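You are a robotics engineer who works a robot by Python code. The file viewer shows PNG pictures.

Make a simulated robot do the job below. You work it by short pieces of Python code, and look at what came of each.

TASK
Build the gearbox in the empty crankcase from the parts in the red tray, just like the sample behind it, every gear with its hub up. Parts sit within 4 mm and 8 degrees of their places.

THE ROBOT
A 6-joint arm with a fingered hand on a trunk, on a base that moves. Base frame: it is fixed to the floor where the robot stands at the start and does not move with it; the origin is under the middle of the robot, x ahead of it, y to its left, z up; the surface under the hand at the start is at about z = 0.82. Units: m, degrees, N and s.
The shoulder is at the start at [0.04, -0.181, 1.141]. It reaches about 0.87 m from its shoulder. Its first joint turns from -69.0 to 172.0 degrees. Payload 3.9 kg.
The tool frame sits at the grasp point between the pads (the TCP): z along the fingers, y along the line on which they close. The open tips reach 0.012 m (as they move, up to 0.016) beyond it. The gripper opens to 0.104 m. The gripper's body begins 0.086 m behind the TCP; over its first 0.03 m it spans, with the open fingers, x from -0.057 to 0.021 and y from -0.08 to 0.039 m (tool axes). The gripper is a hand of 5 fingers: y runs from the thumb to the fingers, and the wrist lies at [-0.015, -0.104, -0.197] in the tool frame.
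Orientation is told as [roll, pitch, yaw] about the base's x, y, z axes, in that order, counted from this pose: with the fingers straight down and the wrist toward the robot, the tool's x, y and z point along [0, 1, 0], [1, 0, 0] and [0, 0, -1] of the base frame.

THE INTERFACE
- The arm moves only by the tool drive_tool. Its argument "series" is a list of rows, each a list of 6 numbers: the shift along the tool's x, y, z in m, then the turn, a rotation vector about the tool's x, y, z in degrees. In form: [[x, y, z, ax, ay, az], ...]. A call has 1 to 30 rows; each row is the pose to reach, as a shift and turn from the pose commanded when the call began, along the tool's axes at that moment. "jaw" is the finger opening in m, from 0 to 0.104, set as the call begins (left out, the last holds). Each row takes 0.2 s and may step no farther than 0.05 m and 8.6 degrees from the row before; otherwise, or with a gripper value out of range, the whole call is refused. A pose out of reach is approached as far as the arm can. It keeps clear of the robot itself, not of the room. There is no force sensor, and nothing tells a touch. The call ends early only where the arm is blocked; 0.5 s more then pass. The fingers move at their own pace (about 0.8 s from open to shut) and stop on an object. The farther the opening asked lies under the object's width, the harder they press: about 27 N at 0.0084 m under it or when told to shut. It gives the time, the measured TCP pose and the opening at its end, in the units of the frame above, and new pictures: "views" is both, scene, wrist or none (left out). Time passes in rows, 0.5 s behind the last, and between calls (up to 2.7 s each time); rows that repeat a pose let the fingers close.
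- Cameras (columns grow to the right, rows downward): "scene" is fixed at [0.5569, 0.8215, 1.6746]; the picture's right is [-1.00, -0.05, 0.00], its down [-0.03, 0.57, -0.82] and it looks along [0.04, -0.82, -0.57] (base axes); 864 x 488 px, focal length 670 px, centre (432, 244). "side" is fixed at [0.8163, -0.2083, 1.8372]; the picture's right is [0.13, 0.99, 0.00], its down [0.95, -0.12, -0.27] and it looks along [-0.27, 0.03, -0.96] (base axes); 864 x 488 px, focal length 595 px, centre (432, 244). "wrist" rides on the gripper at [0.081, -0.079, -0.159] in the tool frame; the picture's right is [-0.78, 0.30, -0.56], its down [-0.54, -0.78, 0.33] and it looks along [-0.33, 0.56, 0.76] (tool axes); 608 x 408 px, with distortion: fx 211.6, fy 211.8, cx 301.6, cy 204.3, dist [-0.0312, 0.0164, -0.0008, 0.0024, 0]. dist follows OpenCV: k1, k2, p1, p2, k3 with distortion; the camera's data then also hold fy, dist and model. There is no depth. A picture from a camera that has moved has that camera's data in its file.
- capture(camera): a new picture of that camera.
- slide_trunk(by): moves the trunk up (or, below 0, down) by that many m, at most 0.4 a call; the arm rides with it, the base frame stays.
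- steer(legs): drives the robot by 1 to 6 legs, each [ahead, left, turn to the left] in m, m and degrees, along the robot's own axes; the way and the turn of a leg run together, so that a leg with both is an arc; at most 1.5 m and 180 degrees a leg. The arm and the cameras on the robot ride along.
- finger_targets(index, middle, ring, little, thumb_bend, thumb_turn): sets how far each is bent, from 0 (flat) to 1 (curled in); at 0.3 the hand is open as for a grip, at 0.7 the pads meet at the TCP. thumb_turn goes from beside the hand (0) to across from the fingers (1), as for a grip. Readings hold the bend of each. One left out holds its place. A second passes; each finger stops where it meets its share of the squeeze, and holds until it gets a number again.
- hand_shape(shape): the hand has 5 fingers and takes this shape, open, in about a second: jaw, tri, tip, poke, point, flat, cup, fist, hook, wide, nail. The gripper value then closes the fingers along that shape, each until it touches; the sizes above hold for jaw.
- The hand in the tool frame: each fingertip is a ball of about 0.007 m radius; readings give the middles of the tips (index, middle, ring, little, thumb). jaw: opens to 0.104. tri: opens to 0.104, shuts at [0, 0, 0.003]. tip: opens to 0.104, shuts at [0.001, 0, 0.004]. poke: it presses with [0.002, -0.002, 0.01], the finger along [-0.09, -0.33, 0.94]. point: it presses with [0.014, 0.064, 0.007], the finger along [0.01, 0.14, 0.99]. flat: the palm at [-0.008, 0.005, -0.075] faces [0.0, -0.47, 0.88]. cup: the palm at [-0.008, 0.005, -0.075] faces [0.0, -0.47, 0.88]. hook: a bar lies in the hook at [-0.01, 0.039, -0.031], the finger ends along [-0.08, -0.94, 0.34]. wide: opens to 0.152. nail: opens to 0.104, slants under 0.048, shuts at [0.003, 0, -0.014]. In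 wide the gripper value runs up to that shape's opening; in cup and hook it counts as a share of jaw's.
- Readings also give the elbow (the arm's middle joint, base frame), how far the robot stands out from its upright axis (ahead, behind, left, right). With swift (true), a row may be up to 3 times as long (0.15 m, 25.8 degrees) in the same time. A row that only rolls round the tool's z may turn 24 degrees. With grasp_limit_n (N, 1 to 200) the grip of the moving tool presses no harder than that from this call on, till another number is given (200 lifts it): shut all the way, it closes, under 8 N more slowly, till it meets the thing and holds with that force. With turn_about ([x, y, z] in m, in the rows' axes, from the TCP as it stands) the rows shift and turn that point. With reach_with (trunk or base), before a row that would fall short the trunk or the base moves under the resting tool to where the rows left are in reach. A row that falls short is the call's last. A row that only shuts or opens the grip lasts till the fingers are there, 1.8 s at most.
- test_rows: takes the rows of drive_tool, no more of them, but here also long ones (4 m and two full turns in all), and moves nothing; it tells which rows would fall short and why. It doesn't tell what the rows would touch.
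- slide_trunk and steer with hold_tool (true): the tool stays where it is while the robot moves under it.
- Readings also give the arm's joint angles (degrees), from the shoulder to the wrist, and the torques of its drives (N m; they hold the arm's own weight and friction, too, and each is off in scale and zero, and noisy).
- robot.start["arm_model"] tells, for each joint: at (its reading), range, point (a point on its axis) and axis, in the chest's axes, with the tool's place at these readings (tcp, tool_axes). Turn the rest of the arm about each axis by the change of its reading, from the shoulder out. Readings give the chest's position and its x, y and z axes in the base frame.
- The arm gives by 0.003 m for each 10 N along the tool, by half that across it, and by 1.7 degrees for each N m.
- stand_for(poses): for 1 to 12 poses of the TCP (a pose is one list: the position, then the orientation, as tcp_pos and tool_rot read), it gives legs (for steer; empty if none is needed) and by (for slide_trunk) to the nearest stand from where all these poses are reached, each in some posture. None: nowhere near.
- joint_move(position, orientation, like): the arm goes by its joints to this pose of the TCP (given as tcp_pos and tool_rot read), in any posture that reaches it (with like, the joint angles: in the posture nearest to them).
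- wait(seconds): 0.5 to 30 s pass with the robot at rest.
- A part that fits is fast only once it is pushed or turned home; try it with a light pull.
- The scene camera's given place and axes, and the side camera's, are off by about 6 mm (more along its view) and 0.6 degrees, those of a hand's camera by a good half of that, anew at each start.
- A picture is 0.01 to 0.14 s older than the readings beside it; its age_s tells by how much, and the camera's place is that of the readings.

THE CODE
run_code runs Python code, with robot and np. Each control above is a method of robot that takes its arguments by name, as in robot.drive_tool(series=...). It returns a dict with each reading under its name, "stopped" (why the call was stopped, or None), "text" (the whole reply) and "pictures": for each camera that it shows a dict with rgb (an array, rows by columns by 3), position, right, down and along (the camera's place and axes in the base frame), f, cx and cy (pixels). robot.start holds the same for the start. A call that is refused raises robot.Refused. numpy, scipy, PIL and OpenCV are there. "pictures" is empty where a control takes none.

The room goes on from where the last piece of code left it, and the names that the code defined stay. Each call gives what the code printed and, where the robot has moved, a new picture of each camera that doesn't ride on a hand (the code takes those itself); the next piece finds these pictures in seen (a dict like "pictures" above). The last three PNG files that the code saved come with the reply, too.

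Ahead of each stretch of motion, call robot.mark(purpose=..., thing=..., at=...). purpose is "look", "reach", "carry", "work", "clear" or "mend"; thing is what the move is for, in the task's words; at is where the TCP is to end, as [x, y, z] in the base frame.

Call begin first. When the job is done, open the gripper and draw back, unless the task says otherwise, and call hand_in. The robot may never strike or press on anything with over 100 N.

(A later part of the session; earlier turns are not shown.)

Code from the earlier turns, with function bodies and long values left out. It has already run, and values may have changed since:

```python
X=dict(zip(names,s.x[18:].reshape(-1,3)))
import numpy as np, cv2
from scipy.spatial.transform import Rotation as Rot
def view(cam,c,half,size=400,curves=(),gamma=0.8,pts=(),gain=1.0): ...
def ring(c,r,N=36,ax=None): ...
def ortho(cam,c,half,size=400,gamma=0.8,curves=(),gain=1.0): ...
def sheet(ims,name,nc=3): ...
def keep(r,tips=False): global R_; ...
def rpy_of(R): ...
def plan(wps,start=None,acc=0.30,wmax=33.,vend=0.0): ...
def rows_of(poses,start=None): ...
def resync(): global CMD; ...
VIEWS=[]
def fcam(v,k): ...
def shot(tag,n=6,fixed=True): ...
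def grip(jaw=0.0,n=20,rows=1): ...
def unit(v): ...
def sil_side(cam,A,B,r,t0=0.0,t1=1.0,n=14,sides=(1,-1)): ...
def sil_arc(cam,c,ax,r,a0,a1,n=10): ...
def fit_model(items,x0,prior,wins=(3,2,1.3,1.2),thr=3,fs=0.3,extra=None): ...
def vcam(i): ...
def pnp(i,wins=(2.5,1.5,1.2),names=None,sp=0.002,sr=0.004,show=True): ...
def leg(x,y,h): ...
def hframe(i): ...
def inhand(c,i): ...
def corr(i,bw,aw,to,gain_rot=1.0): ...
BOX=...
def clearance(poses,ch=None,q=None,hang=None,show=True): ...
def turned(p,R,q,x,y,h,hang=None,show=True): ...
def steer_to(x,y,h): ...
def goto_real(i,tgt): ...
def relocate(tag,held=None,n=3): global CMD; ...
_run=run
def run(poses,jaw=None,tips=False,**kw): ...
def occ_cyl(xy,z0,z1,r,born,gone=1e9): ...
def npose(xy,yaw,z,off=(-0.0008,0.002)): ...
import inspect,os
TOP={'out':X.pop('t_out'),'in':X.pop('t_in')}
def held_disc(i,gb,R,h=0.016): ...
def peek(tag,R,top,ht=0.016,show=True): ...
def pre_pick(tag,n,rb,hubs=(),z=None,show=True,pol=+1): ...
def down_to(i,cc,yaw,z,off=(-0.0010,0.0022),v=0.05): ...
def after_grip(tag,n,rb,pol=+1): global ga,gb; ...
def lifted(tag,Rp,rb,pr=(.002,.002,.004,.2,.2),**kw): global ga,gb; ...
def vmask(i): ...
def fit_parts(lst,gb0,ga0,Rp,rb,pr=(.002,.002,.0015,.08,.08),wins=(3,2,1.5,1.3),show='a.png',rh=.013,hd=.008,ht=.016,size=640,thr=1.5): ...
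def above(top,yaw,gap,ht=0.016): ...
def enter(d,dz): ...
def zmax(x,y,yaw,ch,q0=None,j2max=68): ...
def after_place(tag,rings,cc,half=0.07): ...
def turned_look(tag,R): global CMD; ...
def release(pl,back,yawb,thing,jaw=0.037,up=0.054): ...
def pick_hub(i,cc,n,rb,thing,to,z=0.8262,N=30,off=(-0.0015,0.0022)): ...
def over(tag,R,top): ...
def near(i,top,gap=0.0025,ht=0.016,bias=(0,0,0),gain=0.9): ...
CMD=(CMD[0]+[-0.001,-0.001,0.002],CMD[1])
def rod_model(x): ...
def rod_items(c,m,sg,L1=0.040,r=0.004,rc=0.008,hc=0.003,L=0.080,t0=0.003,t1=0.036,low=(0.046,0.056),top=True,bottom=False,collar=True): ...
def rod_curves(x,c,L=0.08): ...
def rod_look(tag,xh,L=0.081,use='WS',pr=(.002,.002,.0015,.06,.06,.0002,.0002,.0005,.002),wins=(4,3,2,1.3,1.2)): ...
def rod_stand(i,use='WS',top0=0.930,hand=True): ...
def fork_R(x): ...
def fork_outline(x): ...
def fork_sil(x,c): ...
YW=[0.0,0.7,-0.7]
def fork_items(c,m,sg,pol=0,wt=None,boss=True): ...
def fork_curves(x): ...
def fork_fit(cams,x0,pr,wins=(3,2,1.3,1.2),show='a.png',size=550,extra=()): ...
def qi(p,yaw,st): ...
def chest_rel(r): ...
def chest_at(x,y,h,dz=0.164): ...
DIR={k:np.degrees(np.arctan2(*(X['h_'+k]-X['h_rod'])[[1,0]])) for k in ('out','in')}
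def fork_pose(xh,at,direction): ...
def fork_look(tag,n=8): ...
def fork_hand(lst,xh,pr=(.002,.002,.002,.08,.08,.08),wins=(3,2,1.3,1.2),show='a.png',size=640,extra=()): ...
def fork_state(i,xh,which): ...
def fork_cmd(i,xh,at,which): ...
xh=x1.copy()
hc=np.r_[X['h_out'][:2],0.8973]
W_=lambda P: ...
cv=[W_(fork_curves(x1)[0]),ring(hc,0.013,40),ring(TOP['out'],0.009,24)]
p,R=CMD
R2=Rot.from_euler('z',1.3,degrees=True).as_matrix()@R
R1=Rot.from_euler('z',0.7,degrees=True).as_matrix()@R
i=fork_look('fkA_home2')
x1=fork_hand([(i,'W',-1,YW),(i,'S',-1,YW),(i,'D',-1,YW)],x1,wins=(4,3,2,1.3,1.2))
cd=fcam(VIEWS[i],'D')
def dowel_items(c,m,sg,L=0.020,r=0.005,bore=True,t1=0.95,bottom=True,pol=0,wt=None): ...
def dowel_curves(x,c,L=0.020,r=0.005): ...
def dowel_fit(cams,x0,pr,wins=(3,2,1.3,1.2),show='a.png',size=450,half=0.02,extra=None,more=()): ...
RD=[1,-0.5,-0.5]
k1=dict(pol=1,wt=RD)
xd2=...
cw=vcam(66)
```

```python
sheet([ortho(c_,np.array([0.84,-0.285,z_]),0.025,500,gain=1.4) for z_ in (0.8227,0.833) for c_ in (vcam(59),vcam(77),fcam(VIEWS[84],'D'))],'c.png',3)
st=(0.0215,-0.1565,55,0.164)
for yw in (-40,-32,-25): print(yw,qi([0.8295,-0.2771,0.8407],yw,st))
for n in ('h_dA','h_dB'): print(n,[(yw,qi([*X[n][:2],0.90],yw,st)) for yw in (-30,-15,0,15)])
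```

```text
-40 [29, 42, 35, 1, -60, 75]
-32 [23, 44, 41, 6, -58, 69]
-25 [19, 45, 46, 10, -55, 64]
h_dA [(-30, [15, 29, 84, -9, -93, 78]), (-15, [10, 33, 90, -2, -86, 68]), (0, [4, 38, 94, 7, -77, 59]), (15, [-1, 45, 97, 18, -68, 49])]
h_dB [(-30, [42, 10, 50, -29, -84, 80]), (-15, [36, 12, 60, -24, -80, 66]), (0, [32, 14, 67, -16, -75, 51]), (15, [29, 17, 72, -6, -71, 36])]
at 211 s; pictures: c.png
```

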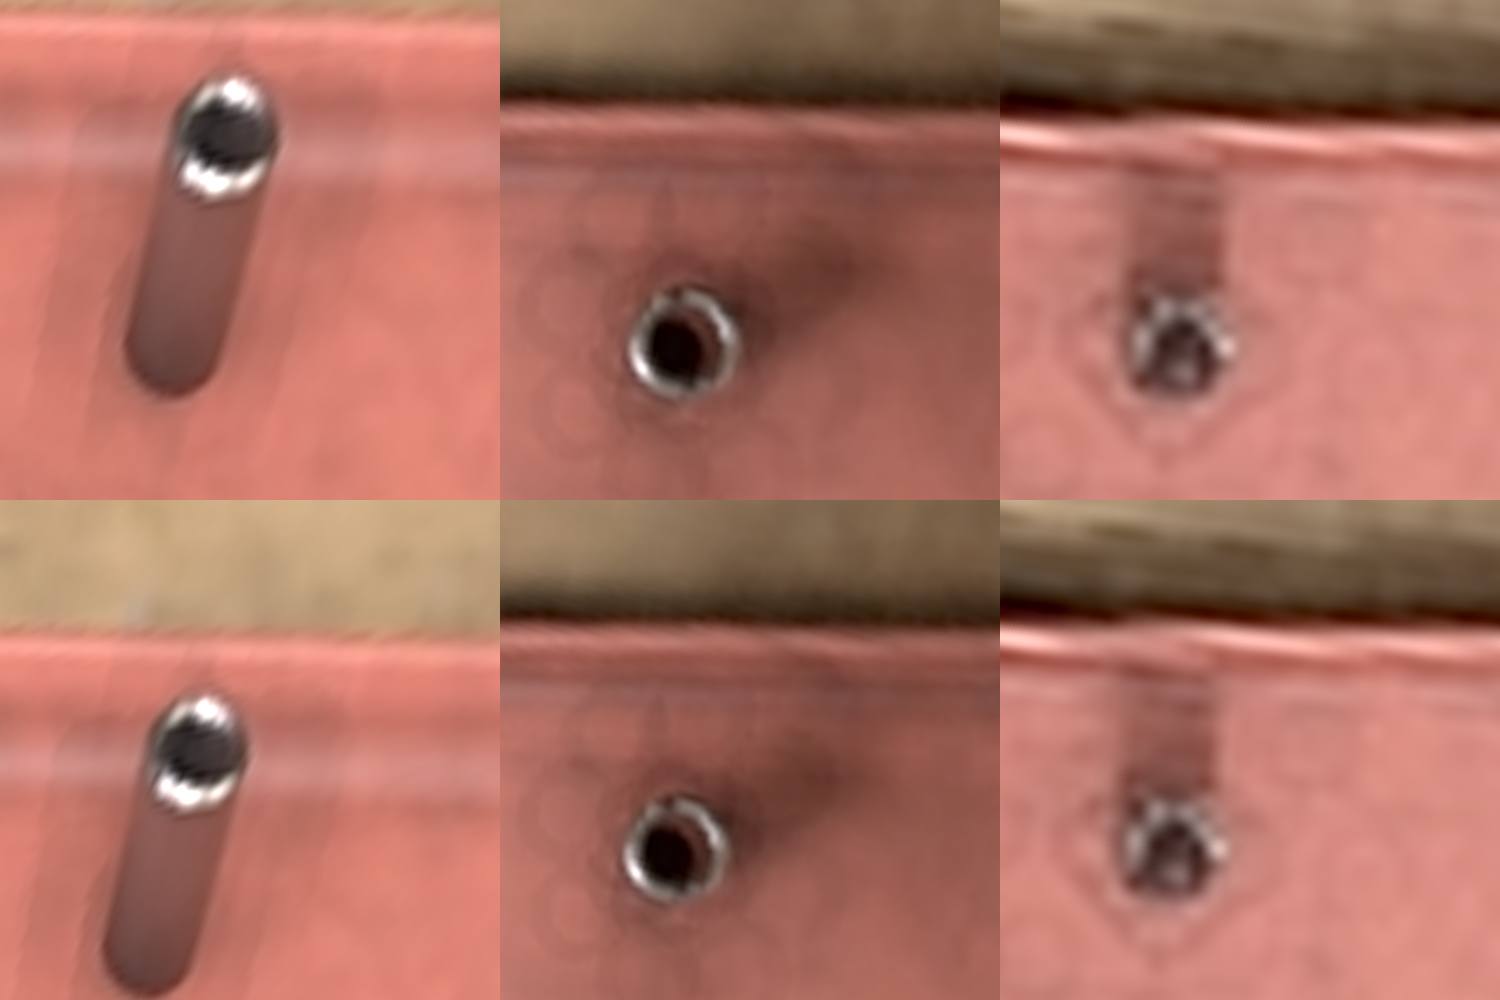

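```python
import inspect, types
names=[k for k,v in globals().items() if isinstance(v,types.FunctionType) and v.__module__ in ('__main__',None,'builtins') or (isinstance(v,types.FunctionType) and v.__globals__ is globals())]
import dis,io
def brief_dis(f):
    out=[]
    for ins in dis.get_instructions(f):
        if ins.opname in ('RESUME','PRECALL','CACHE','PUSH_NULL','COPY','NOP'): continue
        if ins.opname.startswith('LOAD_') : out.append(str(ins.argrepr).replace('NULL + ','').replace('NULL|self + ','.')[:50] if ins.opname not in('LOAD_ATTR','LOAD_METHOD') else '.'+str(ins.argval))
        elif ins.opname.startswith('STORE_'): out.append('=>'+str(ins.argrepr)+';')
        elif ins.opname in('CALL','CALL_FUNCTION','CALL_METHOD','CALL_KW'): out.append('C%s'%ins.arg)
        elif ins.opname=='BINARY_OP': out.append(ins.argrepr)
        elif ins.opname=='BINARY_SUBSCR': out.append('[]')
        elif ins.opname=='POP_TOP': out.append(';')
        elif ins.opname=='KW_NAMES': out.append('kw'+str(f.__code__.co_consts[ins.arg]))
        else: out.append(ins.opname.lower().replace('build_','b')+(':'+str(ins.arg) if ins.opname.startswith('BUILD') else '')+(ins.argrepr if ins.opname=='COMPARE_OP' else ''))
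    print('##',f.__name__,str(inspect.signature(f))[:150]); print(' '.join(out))
for f in (run,_run,plan,release,goto_real,corr,shot,resync,keep,grip): brief_dis(f)
```

```text
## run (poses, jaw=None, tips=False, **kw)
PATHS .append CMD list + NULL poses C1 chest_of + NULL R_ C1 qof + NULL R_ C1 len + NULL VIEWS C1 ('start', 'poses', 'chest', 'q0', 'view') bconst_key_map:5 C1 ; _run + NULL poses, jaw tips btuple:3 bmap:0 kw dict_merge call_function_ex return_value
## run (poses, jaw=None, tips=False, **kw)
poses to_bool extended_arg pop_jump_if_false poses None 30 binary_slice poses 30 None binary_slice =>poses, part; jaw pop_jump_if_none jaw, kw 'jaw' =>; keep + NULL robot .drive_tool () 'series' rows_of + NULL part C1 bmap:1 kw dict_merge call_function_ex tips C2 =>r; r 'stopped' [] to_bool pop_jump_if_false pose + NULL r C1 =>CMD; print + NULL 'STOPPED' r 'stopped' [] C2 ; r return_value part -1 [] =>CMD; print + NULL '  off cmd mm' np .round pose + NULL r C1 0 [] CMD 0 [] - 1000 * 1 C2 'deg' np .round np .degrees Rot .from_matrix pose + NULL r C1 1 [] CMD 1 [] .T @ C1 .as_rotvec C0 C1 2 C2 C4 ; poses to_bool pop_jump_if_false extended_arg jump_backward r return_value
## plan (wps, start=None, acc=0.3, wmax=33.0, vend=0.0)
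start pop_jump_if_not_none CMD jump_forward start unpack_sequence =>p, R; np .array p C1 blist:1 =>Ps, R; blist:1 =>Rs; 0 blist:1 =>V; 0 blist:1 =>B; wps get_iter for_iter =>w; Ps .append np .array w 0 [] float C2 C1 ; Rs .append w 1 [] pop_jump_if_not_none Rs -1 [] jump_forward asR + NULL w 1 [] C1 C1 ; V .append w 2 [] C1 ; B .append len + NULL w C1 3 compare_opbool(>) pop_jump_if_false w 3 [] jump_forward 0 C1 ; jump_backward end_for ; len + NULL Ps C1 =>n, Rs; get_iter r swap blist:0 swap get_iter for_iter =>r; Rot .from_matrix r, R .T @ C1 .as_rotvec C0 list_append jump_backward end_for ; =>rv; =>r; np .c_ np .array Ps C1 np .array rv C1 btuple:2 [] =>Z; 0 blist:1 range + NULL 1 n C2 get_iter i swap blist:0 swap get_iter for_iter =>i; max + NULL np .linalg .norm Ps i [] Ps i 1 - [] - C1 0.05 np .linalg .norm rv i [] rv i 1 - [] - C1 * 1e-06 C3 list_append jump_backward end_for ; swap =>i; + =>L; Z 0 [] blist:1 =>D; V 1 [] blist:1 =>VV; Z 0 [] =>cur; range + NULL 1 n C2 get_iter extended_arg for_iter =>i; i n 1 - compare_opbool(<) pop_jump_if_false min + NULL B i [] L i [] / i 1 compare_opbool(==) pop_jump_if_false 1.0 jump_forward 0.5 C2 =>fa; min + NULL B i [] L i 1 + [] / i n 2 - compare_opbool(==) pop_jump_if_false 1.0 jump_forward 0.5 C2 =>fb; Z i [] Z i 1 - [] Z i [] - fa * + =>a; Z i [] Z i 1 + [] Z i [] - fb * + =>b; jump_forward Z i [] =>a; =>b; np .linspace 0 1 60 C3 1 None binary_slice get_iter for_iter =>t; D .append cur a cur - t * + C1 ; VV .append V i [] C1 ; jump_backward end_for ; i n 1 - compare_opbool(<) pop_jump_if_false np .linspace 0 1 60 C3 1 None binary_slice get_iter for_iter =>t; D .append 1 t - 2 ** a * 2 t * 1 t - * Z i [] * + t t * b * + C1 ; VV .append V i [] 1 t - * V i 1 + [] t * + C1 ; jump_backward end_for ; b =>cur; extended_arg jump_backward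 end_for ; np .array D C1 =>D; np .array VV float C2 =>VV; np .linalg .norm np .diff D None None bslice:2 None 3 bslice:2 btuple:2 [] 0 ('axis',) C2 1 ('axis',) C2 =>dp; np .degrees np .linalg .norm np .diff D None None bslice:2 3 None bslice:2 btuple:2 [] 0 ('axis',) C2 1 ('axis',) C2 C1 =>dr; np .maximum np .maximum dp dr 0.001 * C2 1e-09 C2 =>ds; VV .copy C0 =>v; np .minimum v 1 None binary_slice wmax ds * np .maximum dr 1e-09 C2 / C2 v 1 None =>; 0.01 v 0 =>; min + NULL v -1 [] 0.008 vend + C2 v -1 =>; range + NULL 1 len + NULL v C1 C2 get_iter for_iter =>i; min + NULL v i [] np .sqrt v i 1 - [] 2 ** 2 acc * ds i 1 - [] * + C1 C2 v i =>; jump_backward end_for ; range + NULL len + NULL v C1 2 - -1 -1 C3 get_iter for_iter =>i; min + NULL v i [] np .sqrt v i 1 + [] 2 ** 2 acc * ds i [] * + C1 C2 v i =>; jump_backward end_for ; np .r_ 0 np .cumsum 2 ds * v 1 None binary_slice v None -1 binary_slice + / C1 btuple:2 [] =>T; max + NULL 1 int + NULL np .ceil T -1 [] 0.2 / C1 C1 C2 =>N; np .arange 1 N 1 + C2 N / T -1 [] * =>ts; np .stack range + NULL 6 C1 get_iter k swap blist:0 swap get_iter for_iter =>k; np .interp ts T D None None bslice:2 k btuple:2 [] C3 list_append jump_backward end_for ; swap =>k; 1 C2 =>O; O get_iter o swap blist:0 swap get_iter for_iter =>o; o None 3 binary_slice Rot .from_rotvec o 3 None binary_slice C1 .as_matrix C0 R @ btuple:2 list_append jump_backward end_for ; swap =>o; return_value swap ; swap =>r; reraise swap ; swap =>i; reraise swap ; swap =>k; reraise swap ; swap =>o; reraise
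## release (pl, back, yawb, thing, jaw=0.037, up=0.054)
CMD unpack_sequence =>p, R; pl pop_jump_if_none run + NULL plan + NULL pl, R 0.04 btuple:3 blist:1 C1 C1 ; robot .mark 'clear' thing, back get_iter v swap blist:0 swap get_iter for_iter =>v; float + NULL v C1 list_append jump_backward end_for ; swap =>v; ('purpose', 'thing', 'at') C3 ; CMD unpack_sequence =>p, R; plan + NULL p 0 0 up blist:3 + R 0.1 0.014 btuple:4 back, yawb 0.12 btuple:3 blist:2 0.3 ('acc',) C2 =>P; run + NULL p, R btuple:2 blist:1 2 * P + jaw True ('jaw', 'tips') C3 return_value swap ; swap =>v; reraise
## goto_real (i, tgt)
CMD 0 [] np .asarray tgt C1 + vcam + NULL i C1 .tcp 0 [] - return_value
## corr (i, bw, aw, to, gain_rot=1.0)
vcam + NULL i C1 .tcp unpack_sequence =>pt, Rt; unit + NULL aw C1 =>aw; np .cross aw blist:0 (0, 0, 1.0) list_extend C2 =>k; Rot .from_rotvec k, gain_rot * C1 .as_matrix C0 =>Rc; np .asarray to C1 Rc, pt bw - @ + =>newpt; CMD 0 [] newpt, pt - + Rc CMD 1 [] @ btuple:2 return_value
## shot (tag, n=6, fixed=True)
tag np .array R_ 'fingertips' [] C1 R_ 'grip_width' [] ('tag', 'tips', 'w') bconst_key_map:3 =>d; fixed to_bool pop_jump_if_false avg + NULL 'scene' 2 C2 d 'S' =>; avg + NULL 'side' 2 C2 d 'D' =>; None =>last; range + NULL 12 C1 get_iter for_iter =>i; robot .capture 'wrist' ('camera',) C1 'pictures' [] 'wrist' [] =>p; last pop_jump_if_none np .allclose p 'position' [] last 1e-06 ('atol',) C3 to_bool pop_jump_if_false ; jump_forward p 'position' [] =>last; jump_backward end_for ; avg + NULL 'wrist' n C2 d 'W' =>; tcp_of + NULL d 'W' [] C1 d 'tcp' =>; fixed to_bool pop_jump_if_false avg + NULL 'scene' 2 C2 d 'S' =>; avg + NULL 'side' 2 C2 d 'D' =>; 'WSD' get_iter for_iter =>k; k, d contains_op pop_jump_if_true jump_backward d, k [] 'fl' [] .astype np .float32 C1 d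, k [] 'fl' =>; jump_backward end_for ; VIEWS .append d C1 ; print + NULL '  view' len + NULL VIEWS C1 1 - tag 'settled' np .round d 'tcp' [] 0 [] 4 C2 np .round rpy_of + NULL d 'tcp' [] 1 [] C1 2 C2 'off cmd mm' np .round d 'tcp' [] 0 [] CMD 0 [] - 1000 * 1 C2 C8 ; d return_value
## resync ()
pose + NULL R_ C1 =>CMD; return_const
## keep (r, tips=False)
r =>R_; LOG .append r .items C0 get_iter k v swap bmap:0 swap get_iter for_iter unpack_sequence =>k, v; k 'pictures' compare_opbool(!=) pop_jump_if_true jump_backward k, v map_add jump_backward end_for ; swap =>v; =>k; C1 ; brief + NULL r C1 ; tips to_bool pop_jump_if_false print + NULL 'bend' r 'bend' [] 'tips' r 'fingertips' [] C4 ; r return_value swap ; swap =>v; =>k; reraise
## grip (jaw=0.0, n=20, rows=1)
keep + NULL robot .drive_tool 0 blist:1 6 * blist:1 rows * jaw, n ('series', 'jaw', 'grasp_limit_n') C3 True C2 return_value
at 211 s; pictures: none, as the robot has not moved
```

```python
for f in (pre_pick,down_to,pick_hub,after_grip,lifted,npose,above,over,near,peek,enter,after_place,turned_look,occ_cyl): brief_dis(f)
```

```text
ULL c blist:1 X n [] rb, pol True 2.5 4 ('fixz', 'win', 'it') C7 unpack_sequence =>cc, r; =>st; hframe + NULL i C1 unpack_sequence =>pt, RH; print + NULL '  real' np .round pt 4 C2 '-cmd' np .round pt CMD 0 [] - 1000 * 1 C2 'part' np .round cc 4 C2 'vs X mm' np .round cc X n [] - 1000 * 2 C2 'r' round + NULL r 4 C2 st 'in hand' np .round RH .T cc, pt - @ 1000 * 1 C2 C13 ; show to_bool pop_jump_if_false sheet + NULL c fcam + NULL v 'S' C2 btuple:2 get_iter k R d swap blist:0 swap get_iter for_iter =>k; view + NULL k, cc blist:0 (0, 0, 0.004) list_extend - 0.045 640 ring + NULL cc, rb 24 C3 blist:1 hubs get_iter R d swap blist:0 swap get_iter for_iter unpack_sequence =>R; =>d; ring +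 NULL cc 0 0 d blist:3 - R 40 C3 list_append jump_backward end_for ; swap =>d; =>R; + 1.1 ('gain',) C6 list_append jump_backward end_for ; swap =>d; =>R; =>k; 'a.png' 2 C3 ; i, cc btuple:2 return_value swap ; swap =>d; =>R; reraise swap ; swap =>d; =>R; =>k; reraise
## down_to (i, cc, yaw, z, off=(-0.001, 0.0022), v=0.05)
hframe + NULL i C1 unpack_sequence =>pt, RH; np .r_ cc None 2 binary_slice RH, off 0 [] off 1 [] 0 blist:3 @ None 2 binary_slice - z btuple:2 [] =>t; goto_real + NULL i, t C2 =>pc; CMD unpack_sequence =>p, R; plan + NULL np .r_ pc None 2 binary_slice p 2 [] 2 * pc 2 [] + 3 / btuple:2 [] R, v 0.004 btuple:4 pc, R v btuple:3 blist:2 0.2 ('acc',) C2 return_value
## pick_hub (i, cc, n, rb, thing, to, z=0.8262, N=30, off=(-0.0015, 0.0022))
run + NULL down_to + NULL i, cc yaw z, off ('off',) C5 C1 ; grip + NULL 0.0 N 3 ('rows',) C3 ; after_grip + NULL 'grip_' n + n, rb C3 unpack_sequence =>i, cc; robot .mark 'carry' thing, to get_iter v swap blist:0 swap get_iter for_iter =>v; float + NULL v C1 list_append jump_backward end_for ; swap =>v; ('purpose', 'thing', 'at') C3 ; CMD unpack_sequence =>p, R; run + NULL (0.003, 0.007, 0.012, 0.017, 0.022) get_iter dz swap blist:0 swap get_iter for_iter =>dz, p; 0 0 dz blist:3 + R btuple:2 list_append jump_backward end_for ; swap =>dz; True ('tips',) C2 ; shot + NULL 'lift_' n + 8 C2 =>v; len + NULL VIEWS C1 1 - =>i; pnp + NULL i False ('show',) C2 ; avg + NULL 'scene' 8 C2 v 'S' =>; VIEWS i 1 - [] 'W' [] v 'W' [] =>B, A; Image .fromarray np .clip np .hstack cr + NULL A C1 cr + NULL B C1 blist:2 C1 0 255 C3 .astype np .uint8 C1 C1 .save 'b.png' C1 ; print + NULL '  real' np .round hframe + NULL i C1 0 [] 4 C2 'torq' R_ 'joint torques' [] C4 ; i return_value swap ; swap =>v; reraise swap ; swap =>dz; reraise
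## after_grip (tag, n, rb, pol=1)
make_cell make_cell shot + NULL tag 6 C2 =>v; len + NULL VIEWS C1 1 - =>i; GONE .setdefault n i C2 ; pnp + NULL i False ('show',) C2 ; vcam + NULL i C1 =>c; hframe + NULL i C1 unpack_sequence =>pt, RH; fingermask + NULL i C1 =>m; c, m n rb btuple:2 <code object <lambda> at 0x7f757474d680, file "cod make_function set_function_attribute pol None 0.3 btuple:6 blist:1 =>it; fit_model + NULL it blist:0 X n [] None 2 binary_slice list_extend 0 list_append blist:0 (0.003, 0.003, 0.0002) list_extend (3, 2, 1.3) 2 ('wins', 'thr') C5 unpack_sequence =>x, sd; =>st, E; np .array x 0 [] x 1 [] X n [] 2 [] blist:3 C1 =>cc; RH .T cc, pt - @ =>gb; RH .T blist:0 (0, 0, 1.0) list_extend @ =>ga; v 'tips' [] 0 4 blist:2 [] c .tcp 1 [] .T @ pt + =>tp; print + NULL '  real' np .round pt 4 C2 '-cmd' np .round pt CMD 0 [] - 1000 * 1 C2 'moved' np .round cc X n [] - 1000 * 1 C2 st 'in hand' np .round gb 1000 * 1 C2 'tips z' np .round tp None None bslice:2 2 btuple:2 [] 4 C2 'radial' np .round np .linalg .norm tp cc - None None bslice:2 None 2 bslice:2 btuple:2 [] 1 ('axis',) C2 4 C2 'torq' R_ 'joint torques' [] C15 ; sheet + NULL c fcam + NULL v 'S' C2 btuple:2 get_iter k swap blist:0 swap get_iter for_iter =>k; view + NULL k cc blist:0 (0, 0, 0.002) list_extend - 0.04 640 ring + NULL cc rb 24 C3 blist:1 1.1 ('gain',) C6 list_append jump_backward end_for ; swap =>k; 'a.png' 2 C3 ; i, cc btuple:2 return_value swap ; swap =>k; reraise
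## lifted (tag, Rp, rb, pr=(0.002, 0.002, 0.004, 0.2, 0.2), **kw)
shot + NULL tag 8 C2 =>v; len + NULL VIEWS C1 1 - =>i; pnp + NULL i False ('show',) C2 ; VIEWS i 1 - [] 'W' [] v 'W' [] =>B, A; Image .fromarray np .clip np .hstack cr + NULL A C1 cr + NULL B C1 np .clip 128 5 cr + NULL B C1 cr + NULL A C1 - * + 0 255 C3 blist:3 C1 0 255 C3 .astype np .uint8 C1 C1 .save 'b.png' C1 ; fit_inhand + NULL i 'W' 1 btuple:3 i 'S' 0 btuple:3 blist:2 gb ga Rp, rb btuple:5 pr 640 ('pr', 'size') bconst_key_map:2 kw dict_merge call_function_ex unpack_sequence =>gb; =>ga; hframe + NULL i C1 unpack_sequence =>pt, RH; print + NULL '  real' np .round pt 4 C2 '-cmd' np .round pt CMD 0 [] - 1000 * 1 C2 'hub top' np .round pt, RH gb @ + 4 C2 'torq' R_ 'joint torques' [] C8 ; i return_value
## npose (xy, yaw, z, off=(-0.0008, 0.002))
np .r_ np .asarray xy C1 None 2 binary_slice Rot .from_euler 'z' yaw True ('degrees',) C3 .as_matrix C0 None 2 bslice:2 None 2 bslice:2 btuple:2 [] np .array off C1 @ - z btuple:2 [] return_value
## above (top, yaw, gap, ht=0.016)
pose_for + NULL gb ht ga * - ga yaw np .asarray top C1 0 0 gap blist:3 + C4 return_value
## over (tag, R, top)
peek + NULL tag, R top False ('show',) C4 =>i; avg + NULL 'scene' 8 C2 VIEWS i [] 'S' =>; VIEWS i 1 - [] 'W' [] VIEWS i [] 'W' [] =>B, A; Image .fromarray np .clip np .hstack cr + NULL A C1 cr + NULL B C1 blist:2 C1 0 255 C3 .astype np .uint8 C1 C1 .save 'b.png' C1 ; i return_value
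## near (i, top, gap=0.0025, ht=0.016, bias=(0, 0, 0), gain=0.9)
hframe + NULL i C1 unpack_sequence =>pt, RH; corr + NULL i, pt RH gb ht ga * - @ + RH ga @ np .asarray top C1 0 0 gap blist:3 + np .array bias C1 + gain C5 unpack_sequence =>pc, Rc; run + NULL plan + NULL pc blist:0 (0, 0, 0.004) list_extend + Rc 0.03 0.003 btuple:4 pc, Rc 0.02 btuple:3 blist:2 C1 C1 return_value
## peek (tag, R, top, ht=0.016, show=True)
shot + NULL tag 6 C2 =>v; len + NULL VIEWS C1 1 - =>i; held_disc + NULL i gb R 0.004 + C3 v 'held' =>; pnp + NULL i False ('show',) C2 ; hframe + NULL i C1 unpack_sequence =>pt, RH; print + NULL '  real' np .round pt 4 C2 '-cmd mm' np .round pt CMD 0 [] - 1000 * 1 C2 'bottom-top mm' np .round pt, RH gb ht ga * - @ + top - 1000 * 2 C2 'axis' np .round np .degrees RH ga @ C1 None 2 binary_slice 1 C2 'torq' R_ 'joint torques' [] C10 ; show to_bool pop_jump_if_false VIEWS i 1 - [] 'W' [] v 'W' [] =>B, A; Image .fromarray np .clip np .hstack cr + NULL A C1 cr + NULL B C1 np .clip 128 5 cr + NULL B C1 cr + NULL A C1 - * + 0 255 C3 blist:3 C1 0 255 C3 .astype np .uint8 C1 C1 .save 'b.png' C1 ; i return_value
## enter (d, dz)
CMD unpack_sequence =>p, R; np .array d 0 [] d 1 [] 0.0 blist:3 C1 =>d; max + NULL 3 int + NULL np .ceil dz 0.003 / C1 C1 C2 =>n; np .linspace 0 dz, n 1 + C3 1 None binary_slice =>zs, zs; 0 [] 0.4 *= swap swap =>; run + NULL zs get_iter z swap blist:0 swap get_iter for_iter =>z, p; d + 0 0 z blist:3 - R btuple:2 list_append jump_backward end_for ; swap =>z; C1 return_value swap ; swap =>z; reraise
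## after_place (tag, rings, cc, half=0.07)
shot + NULL tag 8 C2 =>v; len + NULL VIEWS C1 1 - =>i; pnp + NULL i C1 ; sheet + NULL vcam + NULL i C1 fcam + NULL v 'S' C2 btuple:2 get_iter k swap blist:0 swap get_iter for_iter =>k; view + NULL k, cc half 640 rings 1.2 ('gain',) C6 list_append jump_backward end_for ; swap =>k; 'a.png' 2 C3 ; i return_value swap ; swap =>k; reraise
## turned_look (tag, R)
shot + NULL tag 8 C2 =>v; len + NULL VIEWS C1 1 - =>i; held_disc + NULL i gb R 0.004 + C3 v 'held' =>; pnp + NULL i (4, 2.5, 1.5, 1.2) ('wins',) C2 ; vcam + NULL i C1 .tcp =>CMD; print + NULL R_ 'fingertips' [] C1 ; avg + NULL 'scene' 8 C2 v 'S' =>; VIEWS i 1 - [] 'W' [] v 'W' [] =>B, A; Image .fromarray np .clip np .hstack cr + NULL A C1 cr + NULL B C1 blist:2 C1 0 255 C3 .astype np .uint8 C1 C1 .save 'b.png' C1 ; i return_value
## occ_cyl (xy, z0, z1, r, born, gone=1000000000.0)
OCC .append born, gone np .vstack ring + NULL xy 0 [] xy 1 [] z0 blist:3 r 14 C3 ring + NULL xy 0 [] xy 1 [] z1 blist:3 r 14 C3 blist:2 C1 btuple:3 C1 ; return_const
at 211 s; pictures: none, as the robot has not moved
```

```python
for f in (dowel_items,dowel_fit,fork_state,fork_cmd,fork_pose,fork_look,relocate,steer_to,leg,qi,clearance,turned,hframe,inhand,vcam,W_): brief_dis(f)
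print(xd2,RD,DIR,YW)
```

```text
LL it C1 C1 ; jump_backward end_for ; fit_model + NULL it, x0 pr, wins 2.0 extra ('wins', 'thr', 'extra') C6 unpack_sequence =>x; =>sd; =>st; =>E; print + NULL '  top' np .round x None 3 binary_slice 4 C2 'tilt' np .round np .degrees x 3 5 binary_slice C1 2 C2 'dr,dL,db' np .round x 5 None binary_slice 1000 * 2 C2 'sd' np .round sd None 3 binary_slice 1000 * 2 C2 np .round np .degrees sd 3 5 binary_slice C1 2 C2 np .round sd 5 None binary_slice 1000 * 2 C2 C10 ; show to_bool pop_jump_if_false sheet + NULL zip + NULL cams 0 blist:1 ns + ns C3 get_iter c a b swap blist:0 swap get_iter for_iter unpack_sequence =>c; =>a; =>b; view + NULL c 0 [] x None 3 binary_slice blist:0 (0, 0, 0.01) list_extend - half, size dowel_curves + NULL x, c 0 [] C2 list + NULL more C1 + 1.3 np .vstack E a b binary_slice C1 ('gain', 'pts') C7 list_append jump_backward end_for ; swap =>b; =>a; =>c; show min + NULL 4 len + NULL cams C1 C2 C3 ; x return_value swap ; swap =>b; =>a; =>c; reraise
## fork_state (i, xh, which)
hframe + NULL i C1 unpack_sequence =>pt, RH; RH fork_R + NULL xh C1 @ =>RF, pt; RH, xh None 3 binary_slice @ + 0.016 RF None None bslice:2 2 btuple:2 [] * - =>b, b; RF FK 'D' [] 0 0.003 blist:3 @ + =>pc_; print + NULL '  boss end - rod top mm' np .round b TOP 'rod' [] - 1000 * 2 C2 'axis' np .round np .degrees RF None 2 bslice:2 2 btuple:2 [] C1 2 C2 'dir err' round + NULL np .degrees np .arctan2 RF (1, 0) [] RF (0, 0) [] C2 C1 DIR which [] - 2 C2 'prong centre - shaft' np .round pc_ None 2 binary_slice X 'h_' which + [] None 2 binary_slice - 1000 * 2 C2 'z' round + NULL pc_ 2 [] 4 C2 C10 ; b, RF btuple:2 return_value
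## fork_cmd (i, xh, at, which)
vcam + NULL i C1 .tcp unpack_sequence =>pt, Rt; fork_pose + NULL xh, at DIR which [] C3 unpack_sequence =>pw, Rw; CMD 0 [] pw + pt - Rw, Rt .T @ CMD 1 [] @ btuple:2 return_value
## fork_pose (xh, at, direction)
fork_R + NULL xh C1 =>RF; Rot .from_euler 'z' direction True ('degrees',) C3 .as_matrix C0 RF .T @ =>RH; np .asarray at C1 RH, xh None 3 binary_slice 0.016 RF None None bslice:2 2 btuple:2 [] * - @ - RH R0 @ btuple:2 return_value
## fork_look (tag, n=8)
shot + NULL tag, n C2 =>v; len + NULL VIEWS C1 1 - =>i; avg + NULL 'scene' 10 C2 v 'S' =>; avg + NULL 'side' 10 C2 v 'D' =>; hframe + NULL i C1 unpack_sequence =>pt, RH; np .vstack fork_curves + NULL xh C1 1 None 3 bslice:3 [] C1 RH .T @ pt + blist:1 v 'held' =>; pnp + NULL i C1 ; hframe + NULL i C1 unpack_sequence =>pt, RH; print + NULL '  real' np .round pt 4 C2 '-cmd' np .round pt CMD 0 [] - 1000 * 1 C2 'torq' R_ 'joint torques' [] C6 ; i return_value
## relocate (tag, held=None, n=3)
shot + NULL tag, n False C3 =>v; len + NULL VIEWS C1 1 - =>i; held pop_jump_if_none held i C1 v 'held' =>; pnp + NULL i False ('show',) C2 ; vcam + NULL i C1 .tcp =>CMD; print + NULL '  located' np .round CMD 0 [] 4 C2 np .round rpy_of + NULL CMD 1 [] C1 2 C2 C3 ; i return_value
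## steer_to (x, y, h)
keep + NULL robot .steer leg + NULL x, y h C3 blist:1 ('legs',) C1 C1 =>r; resync + NULL C0 ; r return_value
## leg (x, y, h)
R_ 'robot x, y, heading' [] unpack_sequence =>bx, by; =>bh, bx; BOFF 0 [] -= =>bx, by; BOFF 1 [] -= =>by, bh; BOFF 2 [] -= =>bh; np .radians h, bh - C1 =>th; Rot .from_euler 'z' bh unary_negative True ('degrees',) C3 .as_matrix C0 None 2 bslice:2 None 2 bslice:2 btuple:2 [] np .array x, bx - y, by - blist:2 C1 @ =>d; abs + NULL th C1 0.0001 compare_opbool(>) pop_jump_if_false np .array np .sin th C1 1 np .cos th C1 - unary_negative blist:2 1 np .cos th C1 - np .sin th C1 blist:2 blist:2 C1 th / jump_forward np .eye 2 C1 =>V; np .r_ np .linalg .solve V, d C2 h, bh - btuple:2 [] get_iter t swap blist:0 swap get_iter for_iter =>t; round + NULL float + NULL t C1 4 C2 list_append jump_backward end_for ; swap =>t; return_value swap ; swap =>t; reraise
## qi (p, yaw, st)
qs + NULL np .array p C1 yaw, st C3 =>q, q; pop_jump_if_not_none None return_value np .round q C1 .astype int C1 .tolist C0 return_value
## clearance (poses, ch=None, q=None, hang=None, show=True)
ch pop_jump_if_not_none chest_of + NULL R_ C1 jump_forward ch =>ch, q; pop_jump_if_not_none qof + NULL R_ C1 jump_forward q =>q; bmap:0 =>best; blist:0 =>Q; blist:0 =>E; enumerate + NULL poses C1 get_iter extended_arg for_iter unpack_sequence =>j; unpack_sequence =>p, R; ik + NULL p, R ch, q C4 unpack_sequence =>q, e; =>P, Q; .append q C1 ; E .append e C1 ; spheres + NULL p, R q, ch C4 =>S; hang to_bool pop_jump_if_false np .vstack S np .r_ p, R 0 0 hang 0 [] blist:3 @ + hang 1 [] btuple:2 [] blist:2 C1 =>S; BOX .items C0 get_iter extended_arg for_iter unpack_sequence =>n; unpack_sequence =>lo; =>hi; np .linalg .norm np .maximum 0 np .maximum np .array lo C1 S None None bslice:2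 None 3 bslice:2 btuple:2 [] - S None None bslice:2 None 3 bslice:2 btuple:2 [] np .array hi C1 - C2 C2 1 ('axis',) C2 S None None bslice:2 3 btuple:2 [] - =>d; n 'table' compare_opbool(==) pop_jump_if_false 1 d None 3 =>; hang to_bool pop_jump_if_false 1 jump_forward d -1 [] d -1 =>; d .min C0 best .get n (9,) C2 0 [] compare_opbool(<) pop_jump_if_true jump_backward round + NULL float + NULL d .min C0 C1 3 C2 j int + NULL d .argmin C0 C1 btuple:3 best, n =>; extended_arg jump_backward end_for ; extended_arg jump_backward end_for ; np .array Q C1 =>Q; show to_bool pop_jump_if_false print + NULL 'rows' len + NULL poses C1 'err' round + NULL max + NULL E C1 4 C2 'qmin' np .round Q .min 0 C1 C1 'qmax' np .round Q .max 0 C1 C1 'qend' np .round Q -1 [] C1 'near' best .items C0 get_iter k v swap bmap:0 swap get_iter for_iter unpack_sequence =>k; =>v; v 0 [] 0.04 compare_opbool(<) pop_jump_if_true jump_backward k v map_add jump_backward end_for ; swap =>v; =>k; C12 ; Q -1 [] return_value swap ; swap =>v; =>k; reraise
## turned (p, R, q, x, y, h, hang=None, show=True)
make_cell make_cell make_cell make_cell R_ 'robot x, y, heading' [] unpack_sequence =>bx; =>by; =>bh; chest_of + NULL R_ C1 =>c0; bmap:0 =>best; np .linspace 0 1 7 C3 get_iter extended_arg for_iter =>t; Rot .from_euler 'z' h, bh - t * True ('degrees',) C3 .as_matrix C0 =>Rz; np .array bx x bx - t * + by y by - t * + 0 blist:3 C1 =>o; Rz bx by o btuple:4 <code object <lambda> at 0x7f75744a8120, file "<st make_function set_function_attribute =>f; f c0 0 [] C1 Rz c0 1 [] @ btuple:2 =>ch, f; p C1 Rz R @ =>RR, pp; spheres + NULL pp, RR q, ch C4 =>S; hang to_bool pop_jump_if_false np .vstack S np .r_ pp, RR 0 0 hang 0 [] blist:3 @ + hang 1 [] btuple:2 [] blist:2 C1 =>S; BOX .items C0 get_iter extended_arg for_iter unpack_sequence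 =>n; unpack_sequence =>lo; =>hi; np .linalg .norm np .maximum 0 np .maximum np .array lo C1 S None None bslice:2 None 3 bslice:2 btuple:2 [] - S None None bslice:2 None 3 bslice:2 btuple:2 [] np .array hi C1 - C2 C2 1 ('axis',) C2 S None None bslice:2 3 btuple:2 [] - =>d; d .min C0 best .get n (9,) C2 0 [] compare_opbool(<) pop_jump_if_true jump_backward round + NULL float + NULL d .min C0 C1 3 C2 round + NULL float + NULL t C1 2 C2 int + NULL d .argmin C0 C1 btuple:3 best n =>; extended_arg jump_backward end_for ; extended_arg jump_backward end_for ; show to_bool pop_jump_if_false print + NULL 'turn ->' np .round pp 3 C2 np .round rpy_of + NULL RR C1 1 C2 'near' best .items C0 get_iter k v swap bmap:0 swap get_iter for_iter unpack_sequence =>k; =>v; v 0 [] 0.04 compare_opbool(<) pop_jump_if_true jump_backward k v map_add jump_backward end_for ; swap =>v; =>k; C5 ; pp RR ch btuple:3 return_value swap ; swap =>v; =>k; reraise
## hframe (i)
vcam + NULL i C1 .tcp unpack_sequence =>pt, Rt; pt, Rt R0 .T @ btuple:2 return_value
## inhand (c, i)
hframe + NULL i C1 unpack_sequence =>pt, RH; c .copy C0 =>c, RH; .T c .pos pt - @ c =>pos; c .R RH @ c =>R; c return_value
## vcam (i)
wcam + NULL VIEWS i [] None VIEWS i [] .get 'd' C1 C3 return_value
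## <lambda> (P)
P RH .T @ pt + return_value
[ 0.8295 -0.2771  0.8422 -0.0001  0.0004 -0.     -0.0009  0.0004] [1, -0.5, -0.5] {'out': np.float64(-27.255815992067408), 'in': np.float64(25.787519147323888)} [0.0, 0.7, -0.7]
at 211 s; pictures: none, as the robot has not moved
```

```python
i=84
print(fork_state(i,xh,'out')[0], CMD[0], rpy_of(CMD[1]))
p,R=CMD
pl=p-[0,0,0.0015]
tg=np.array([0.826,-0.272,0.905])
P=plan([(pl+[0,0,0.062],R,0.10,0.012),(np.array([0.775,-0.09,0.985]),20,0.2,0.03),(np.array([0.815,-0.22,0.96]),-20,0.2,0.03),(tg,-32,0.12)],start=(pl,R),acc=0.3)
q=clearance(P)
for pp,RR in P: print(np.round(pp,3),np.round(rpy_of(RR),1))
print(robot.test_rows(series=rows_of(P[:30]))['text'][:600])
print(BOX)
sheet([view(vcam(84),TOP['rod']-[0,0,0.03],0.08,640,gain=1.2),view(fcam(VIEWS[84],'S'),TOP['rod']-[0,0,0.03],0.08,640,gain=1.2)],'a.png',2)
```

```text
boss end - rod top mm [  0.91  -0.47 -39.05] axis [-0.14 -0.04] dir err 1.46 prong centre - shaft [1.74 1.04] z 0.8941
[0.7381 0.0014 0.891 ] [ 0.7369 -0.0009  0.9055] [-8.1245 -3.1796 53.2845]
rows 19 err 0.0 qmin [ 12.  35.  60.  13. -76.  -6.] qmax [ 21.  54.  87.  31. -61.  72.] qend [ 15.  50.  60.  13. -71.  72.] near {}
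[ 0.737 -0.001  0.912] [-8.1 -3.2 53.3]
[ 0.737 -0.001  0.929] [-8.1 -3.2 53.3]
[ 0.737 -0.001  0.949] [-8.1 -3.2 53.3]
[ 0.74  -0.008  0.967] [-7.5 -3.1 50.7]
[ 0.747 -0.024  0.971] [-5.8 -2.8 44.4]
[ 0.754 -0.041  0.975] [-4.2 -2.3 38.2]
[ 0.761 -0.058  0.978] [-2.7 -1.7 32. ]
[ 0.768 -0.075  0.981] [-1.3 -0.9 25.7]
[ 0.775 -0.093  0.982] [-0.4 -0.4 19.4]
[ 0.782 -0.113  0.981] [-0.1 -0.1 13. ]
[ 0.788 -0.133  0.977] [-0.1 -0.1  6.6]
[ 0.795 -0.154  0.973] [-0.1 -0.1  0.2]
[ 0.801 -0.175  0.969] [-0.1 -0.1 -6.2]
[ 0.808 -0.196  0.965] [ -0.   -0.  -12.6]
[ 0.814 -0.218  0.956] [ -0.   -0.  -18.9]
[ 0.819 -0.239  0.94 ] [ -0.   -0.  -24.3]
[ 0.822 -0.255  0.923] [ -0.  -0. -28.]
[ 0.825 -0.267  0.91 ] [ -0.   -0.  -30.9]
[ 0.826 -0.272  0.905] [  0.   0. -32.]
every row is in reach
fingertips at the last pose, as now bent (base frame): [[0.843, -0.272, 0.903], [0.831, -0.286, 0.903], [0.81, -0.292, 0.971], [0.802, -0.301, 0.976], [0.817, -0.265, 0.903]]
{'shelf': ([0.603, -1.6, 1.138], [0.96, -0.338, 1.205]), 'bracket': ([0.628, -0.4, 1.115], [0.96, -0.368, 1.14]), 'post': ([0.91, -0.39, 0.8], [0.96, -0.34, 1.13]), 'wall': ([0.93, -2, 0], [1.2, 2, 2]), 'sample': ([0.36, -0.07, 0.8], [0.58, 0.1, 0.9]), 'sample2': ([0.39, -0.04, 0.8], [0.55, 0.085, 0.942]), 'sign': ([0.41, 0.09, 0.8], [0.54, 0.105, 1.005]), 'bin': ([0.37, -1.1, 0.8], [0.88, -0.56, 0.92]), 'table': ([0.325, -1.3, 0.7], [0.95, 0.17, 0.84])}
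at 211 s; pictures: scene, side, a.png
```

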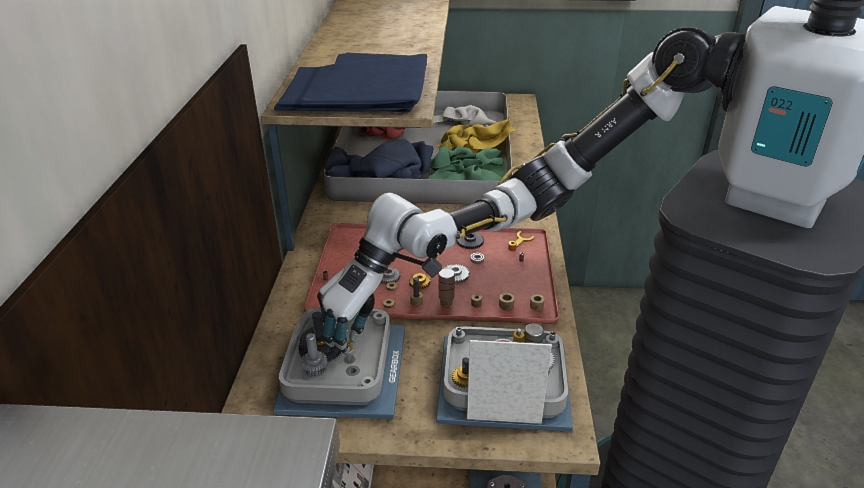

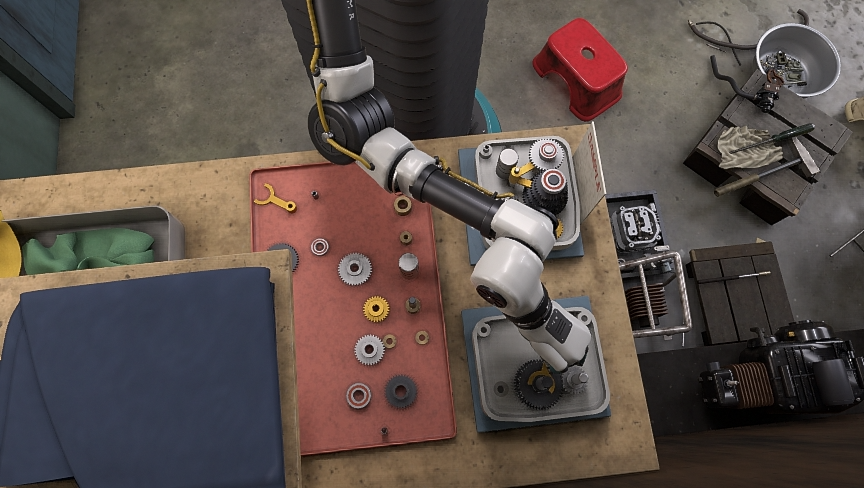

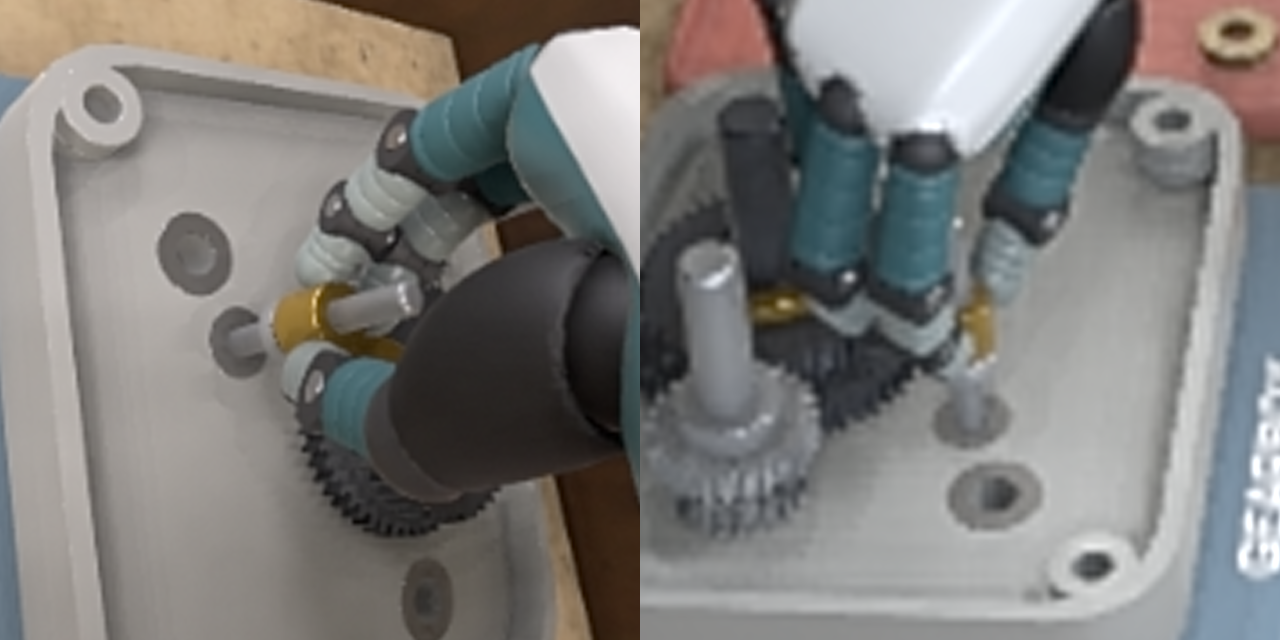

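```python
p,R=CMD
pl=p-[0,0,0.0013]
run([(pl,R)])
robot.mark(purpose='clear',thing='lower shift fork',at=[0.737,-0.001,0.965])
tg=np.array([0.826,-0.272,0.905])
P=plan([(pl+[0,0,0.064],R,0.10,0.012),(np.array([0.775,-0.09,0.985]),20,0.2,0.03),(np.array([0.815,-0.22,0.96]),-20,0.2,0.03),(tg,-32,0.12)],acc=0.3)
run([(pl,R)]*2+P[:3]+[(pl+[0,0,0.056],R)],jaw=0.027,tips=True)
v=shot('forkA_free',8); i=len(VIEWS)-1; pnp(i)
sheet([view(vcam(i),TOP['rod']-[0,0,0.03],0.07,640,gain=1.2),view(fcam(v,'S'),TOP['rod']-[0,0,0.03],0.07,640,gain=1.2)],'a.png',2)
```

```text
t 212.2 tcp [0.7373, -0.002, 0.9052] [-8.2, -3.3, 53.4] w 0.0107 stop None q [19.8, 34.3, 80.0, 28.2, -60.2, -6.1] base [0.0215, -0.1565, 55.0] chest z 1.3089
  off cmd mm [ 0.4 -1.1  1. ] deg [ 0.05 -0.13  0.11]
t 214.6 tcp [0.7366, -0.0027, 0.9625] [-8.3, -3.3, 53.5] w 0.0269 stop None q [21.1, 38.1, 87.2, 30.4, -67.9, -2.8] base [0.0215, -0.1565, 55.0] chest z 1.3089
bend [0.6, 0.6, 0.95, 0.96, 0.6, 1.0] tips [[0.0091, 0.0204, 0.0043], [-0.0099, 0.0211, 0.0043], [-0.0249, -0.0074, -0.0549], [-0.0361, -0.0091, -0.0618], [-0.0006, -0.0224, 0.0028]]
  off cmd mm [-0.3 -1.8  2.3] deg [-0.01 -0.21  0.21]
  view 85 forkA_free settled [ 0.7353 -0.0018  0.9615] [-8.44 -3.24 53.42] off cmd mm [-1.6 -0.8  1.3]
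  pnp 85 mm [ 1.4  -0.26  0.38] deg [ 0.06  0.04 -0.05] sd [0.2  0.29 0.19] {'h_kick': (32, 0.06), 'h_drum': (32, 0.06), 'h_dA': (32, 0.13), 'h_dB': (32, 0.1)}
at 215 s; pictures: scene, side, a.png
```

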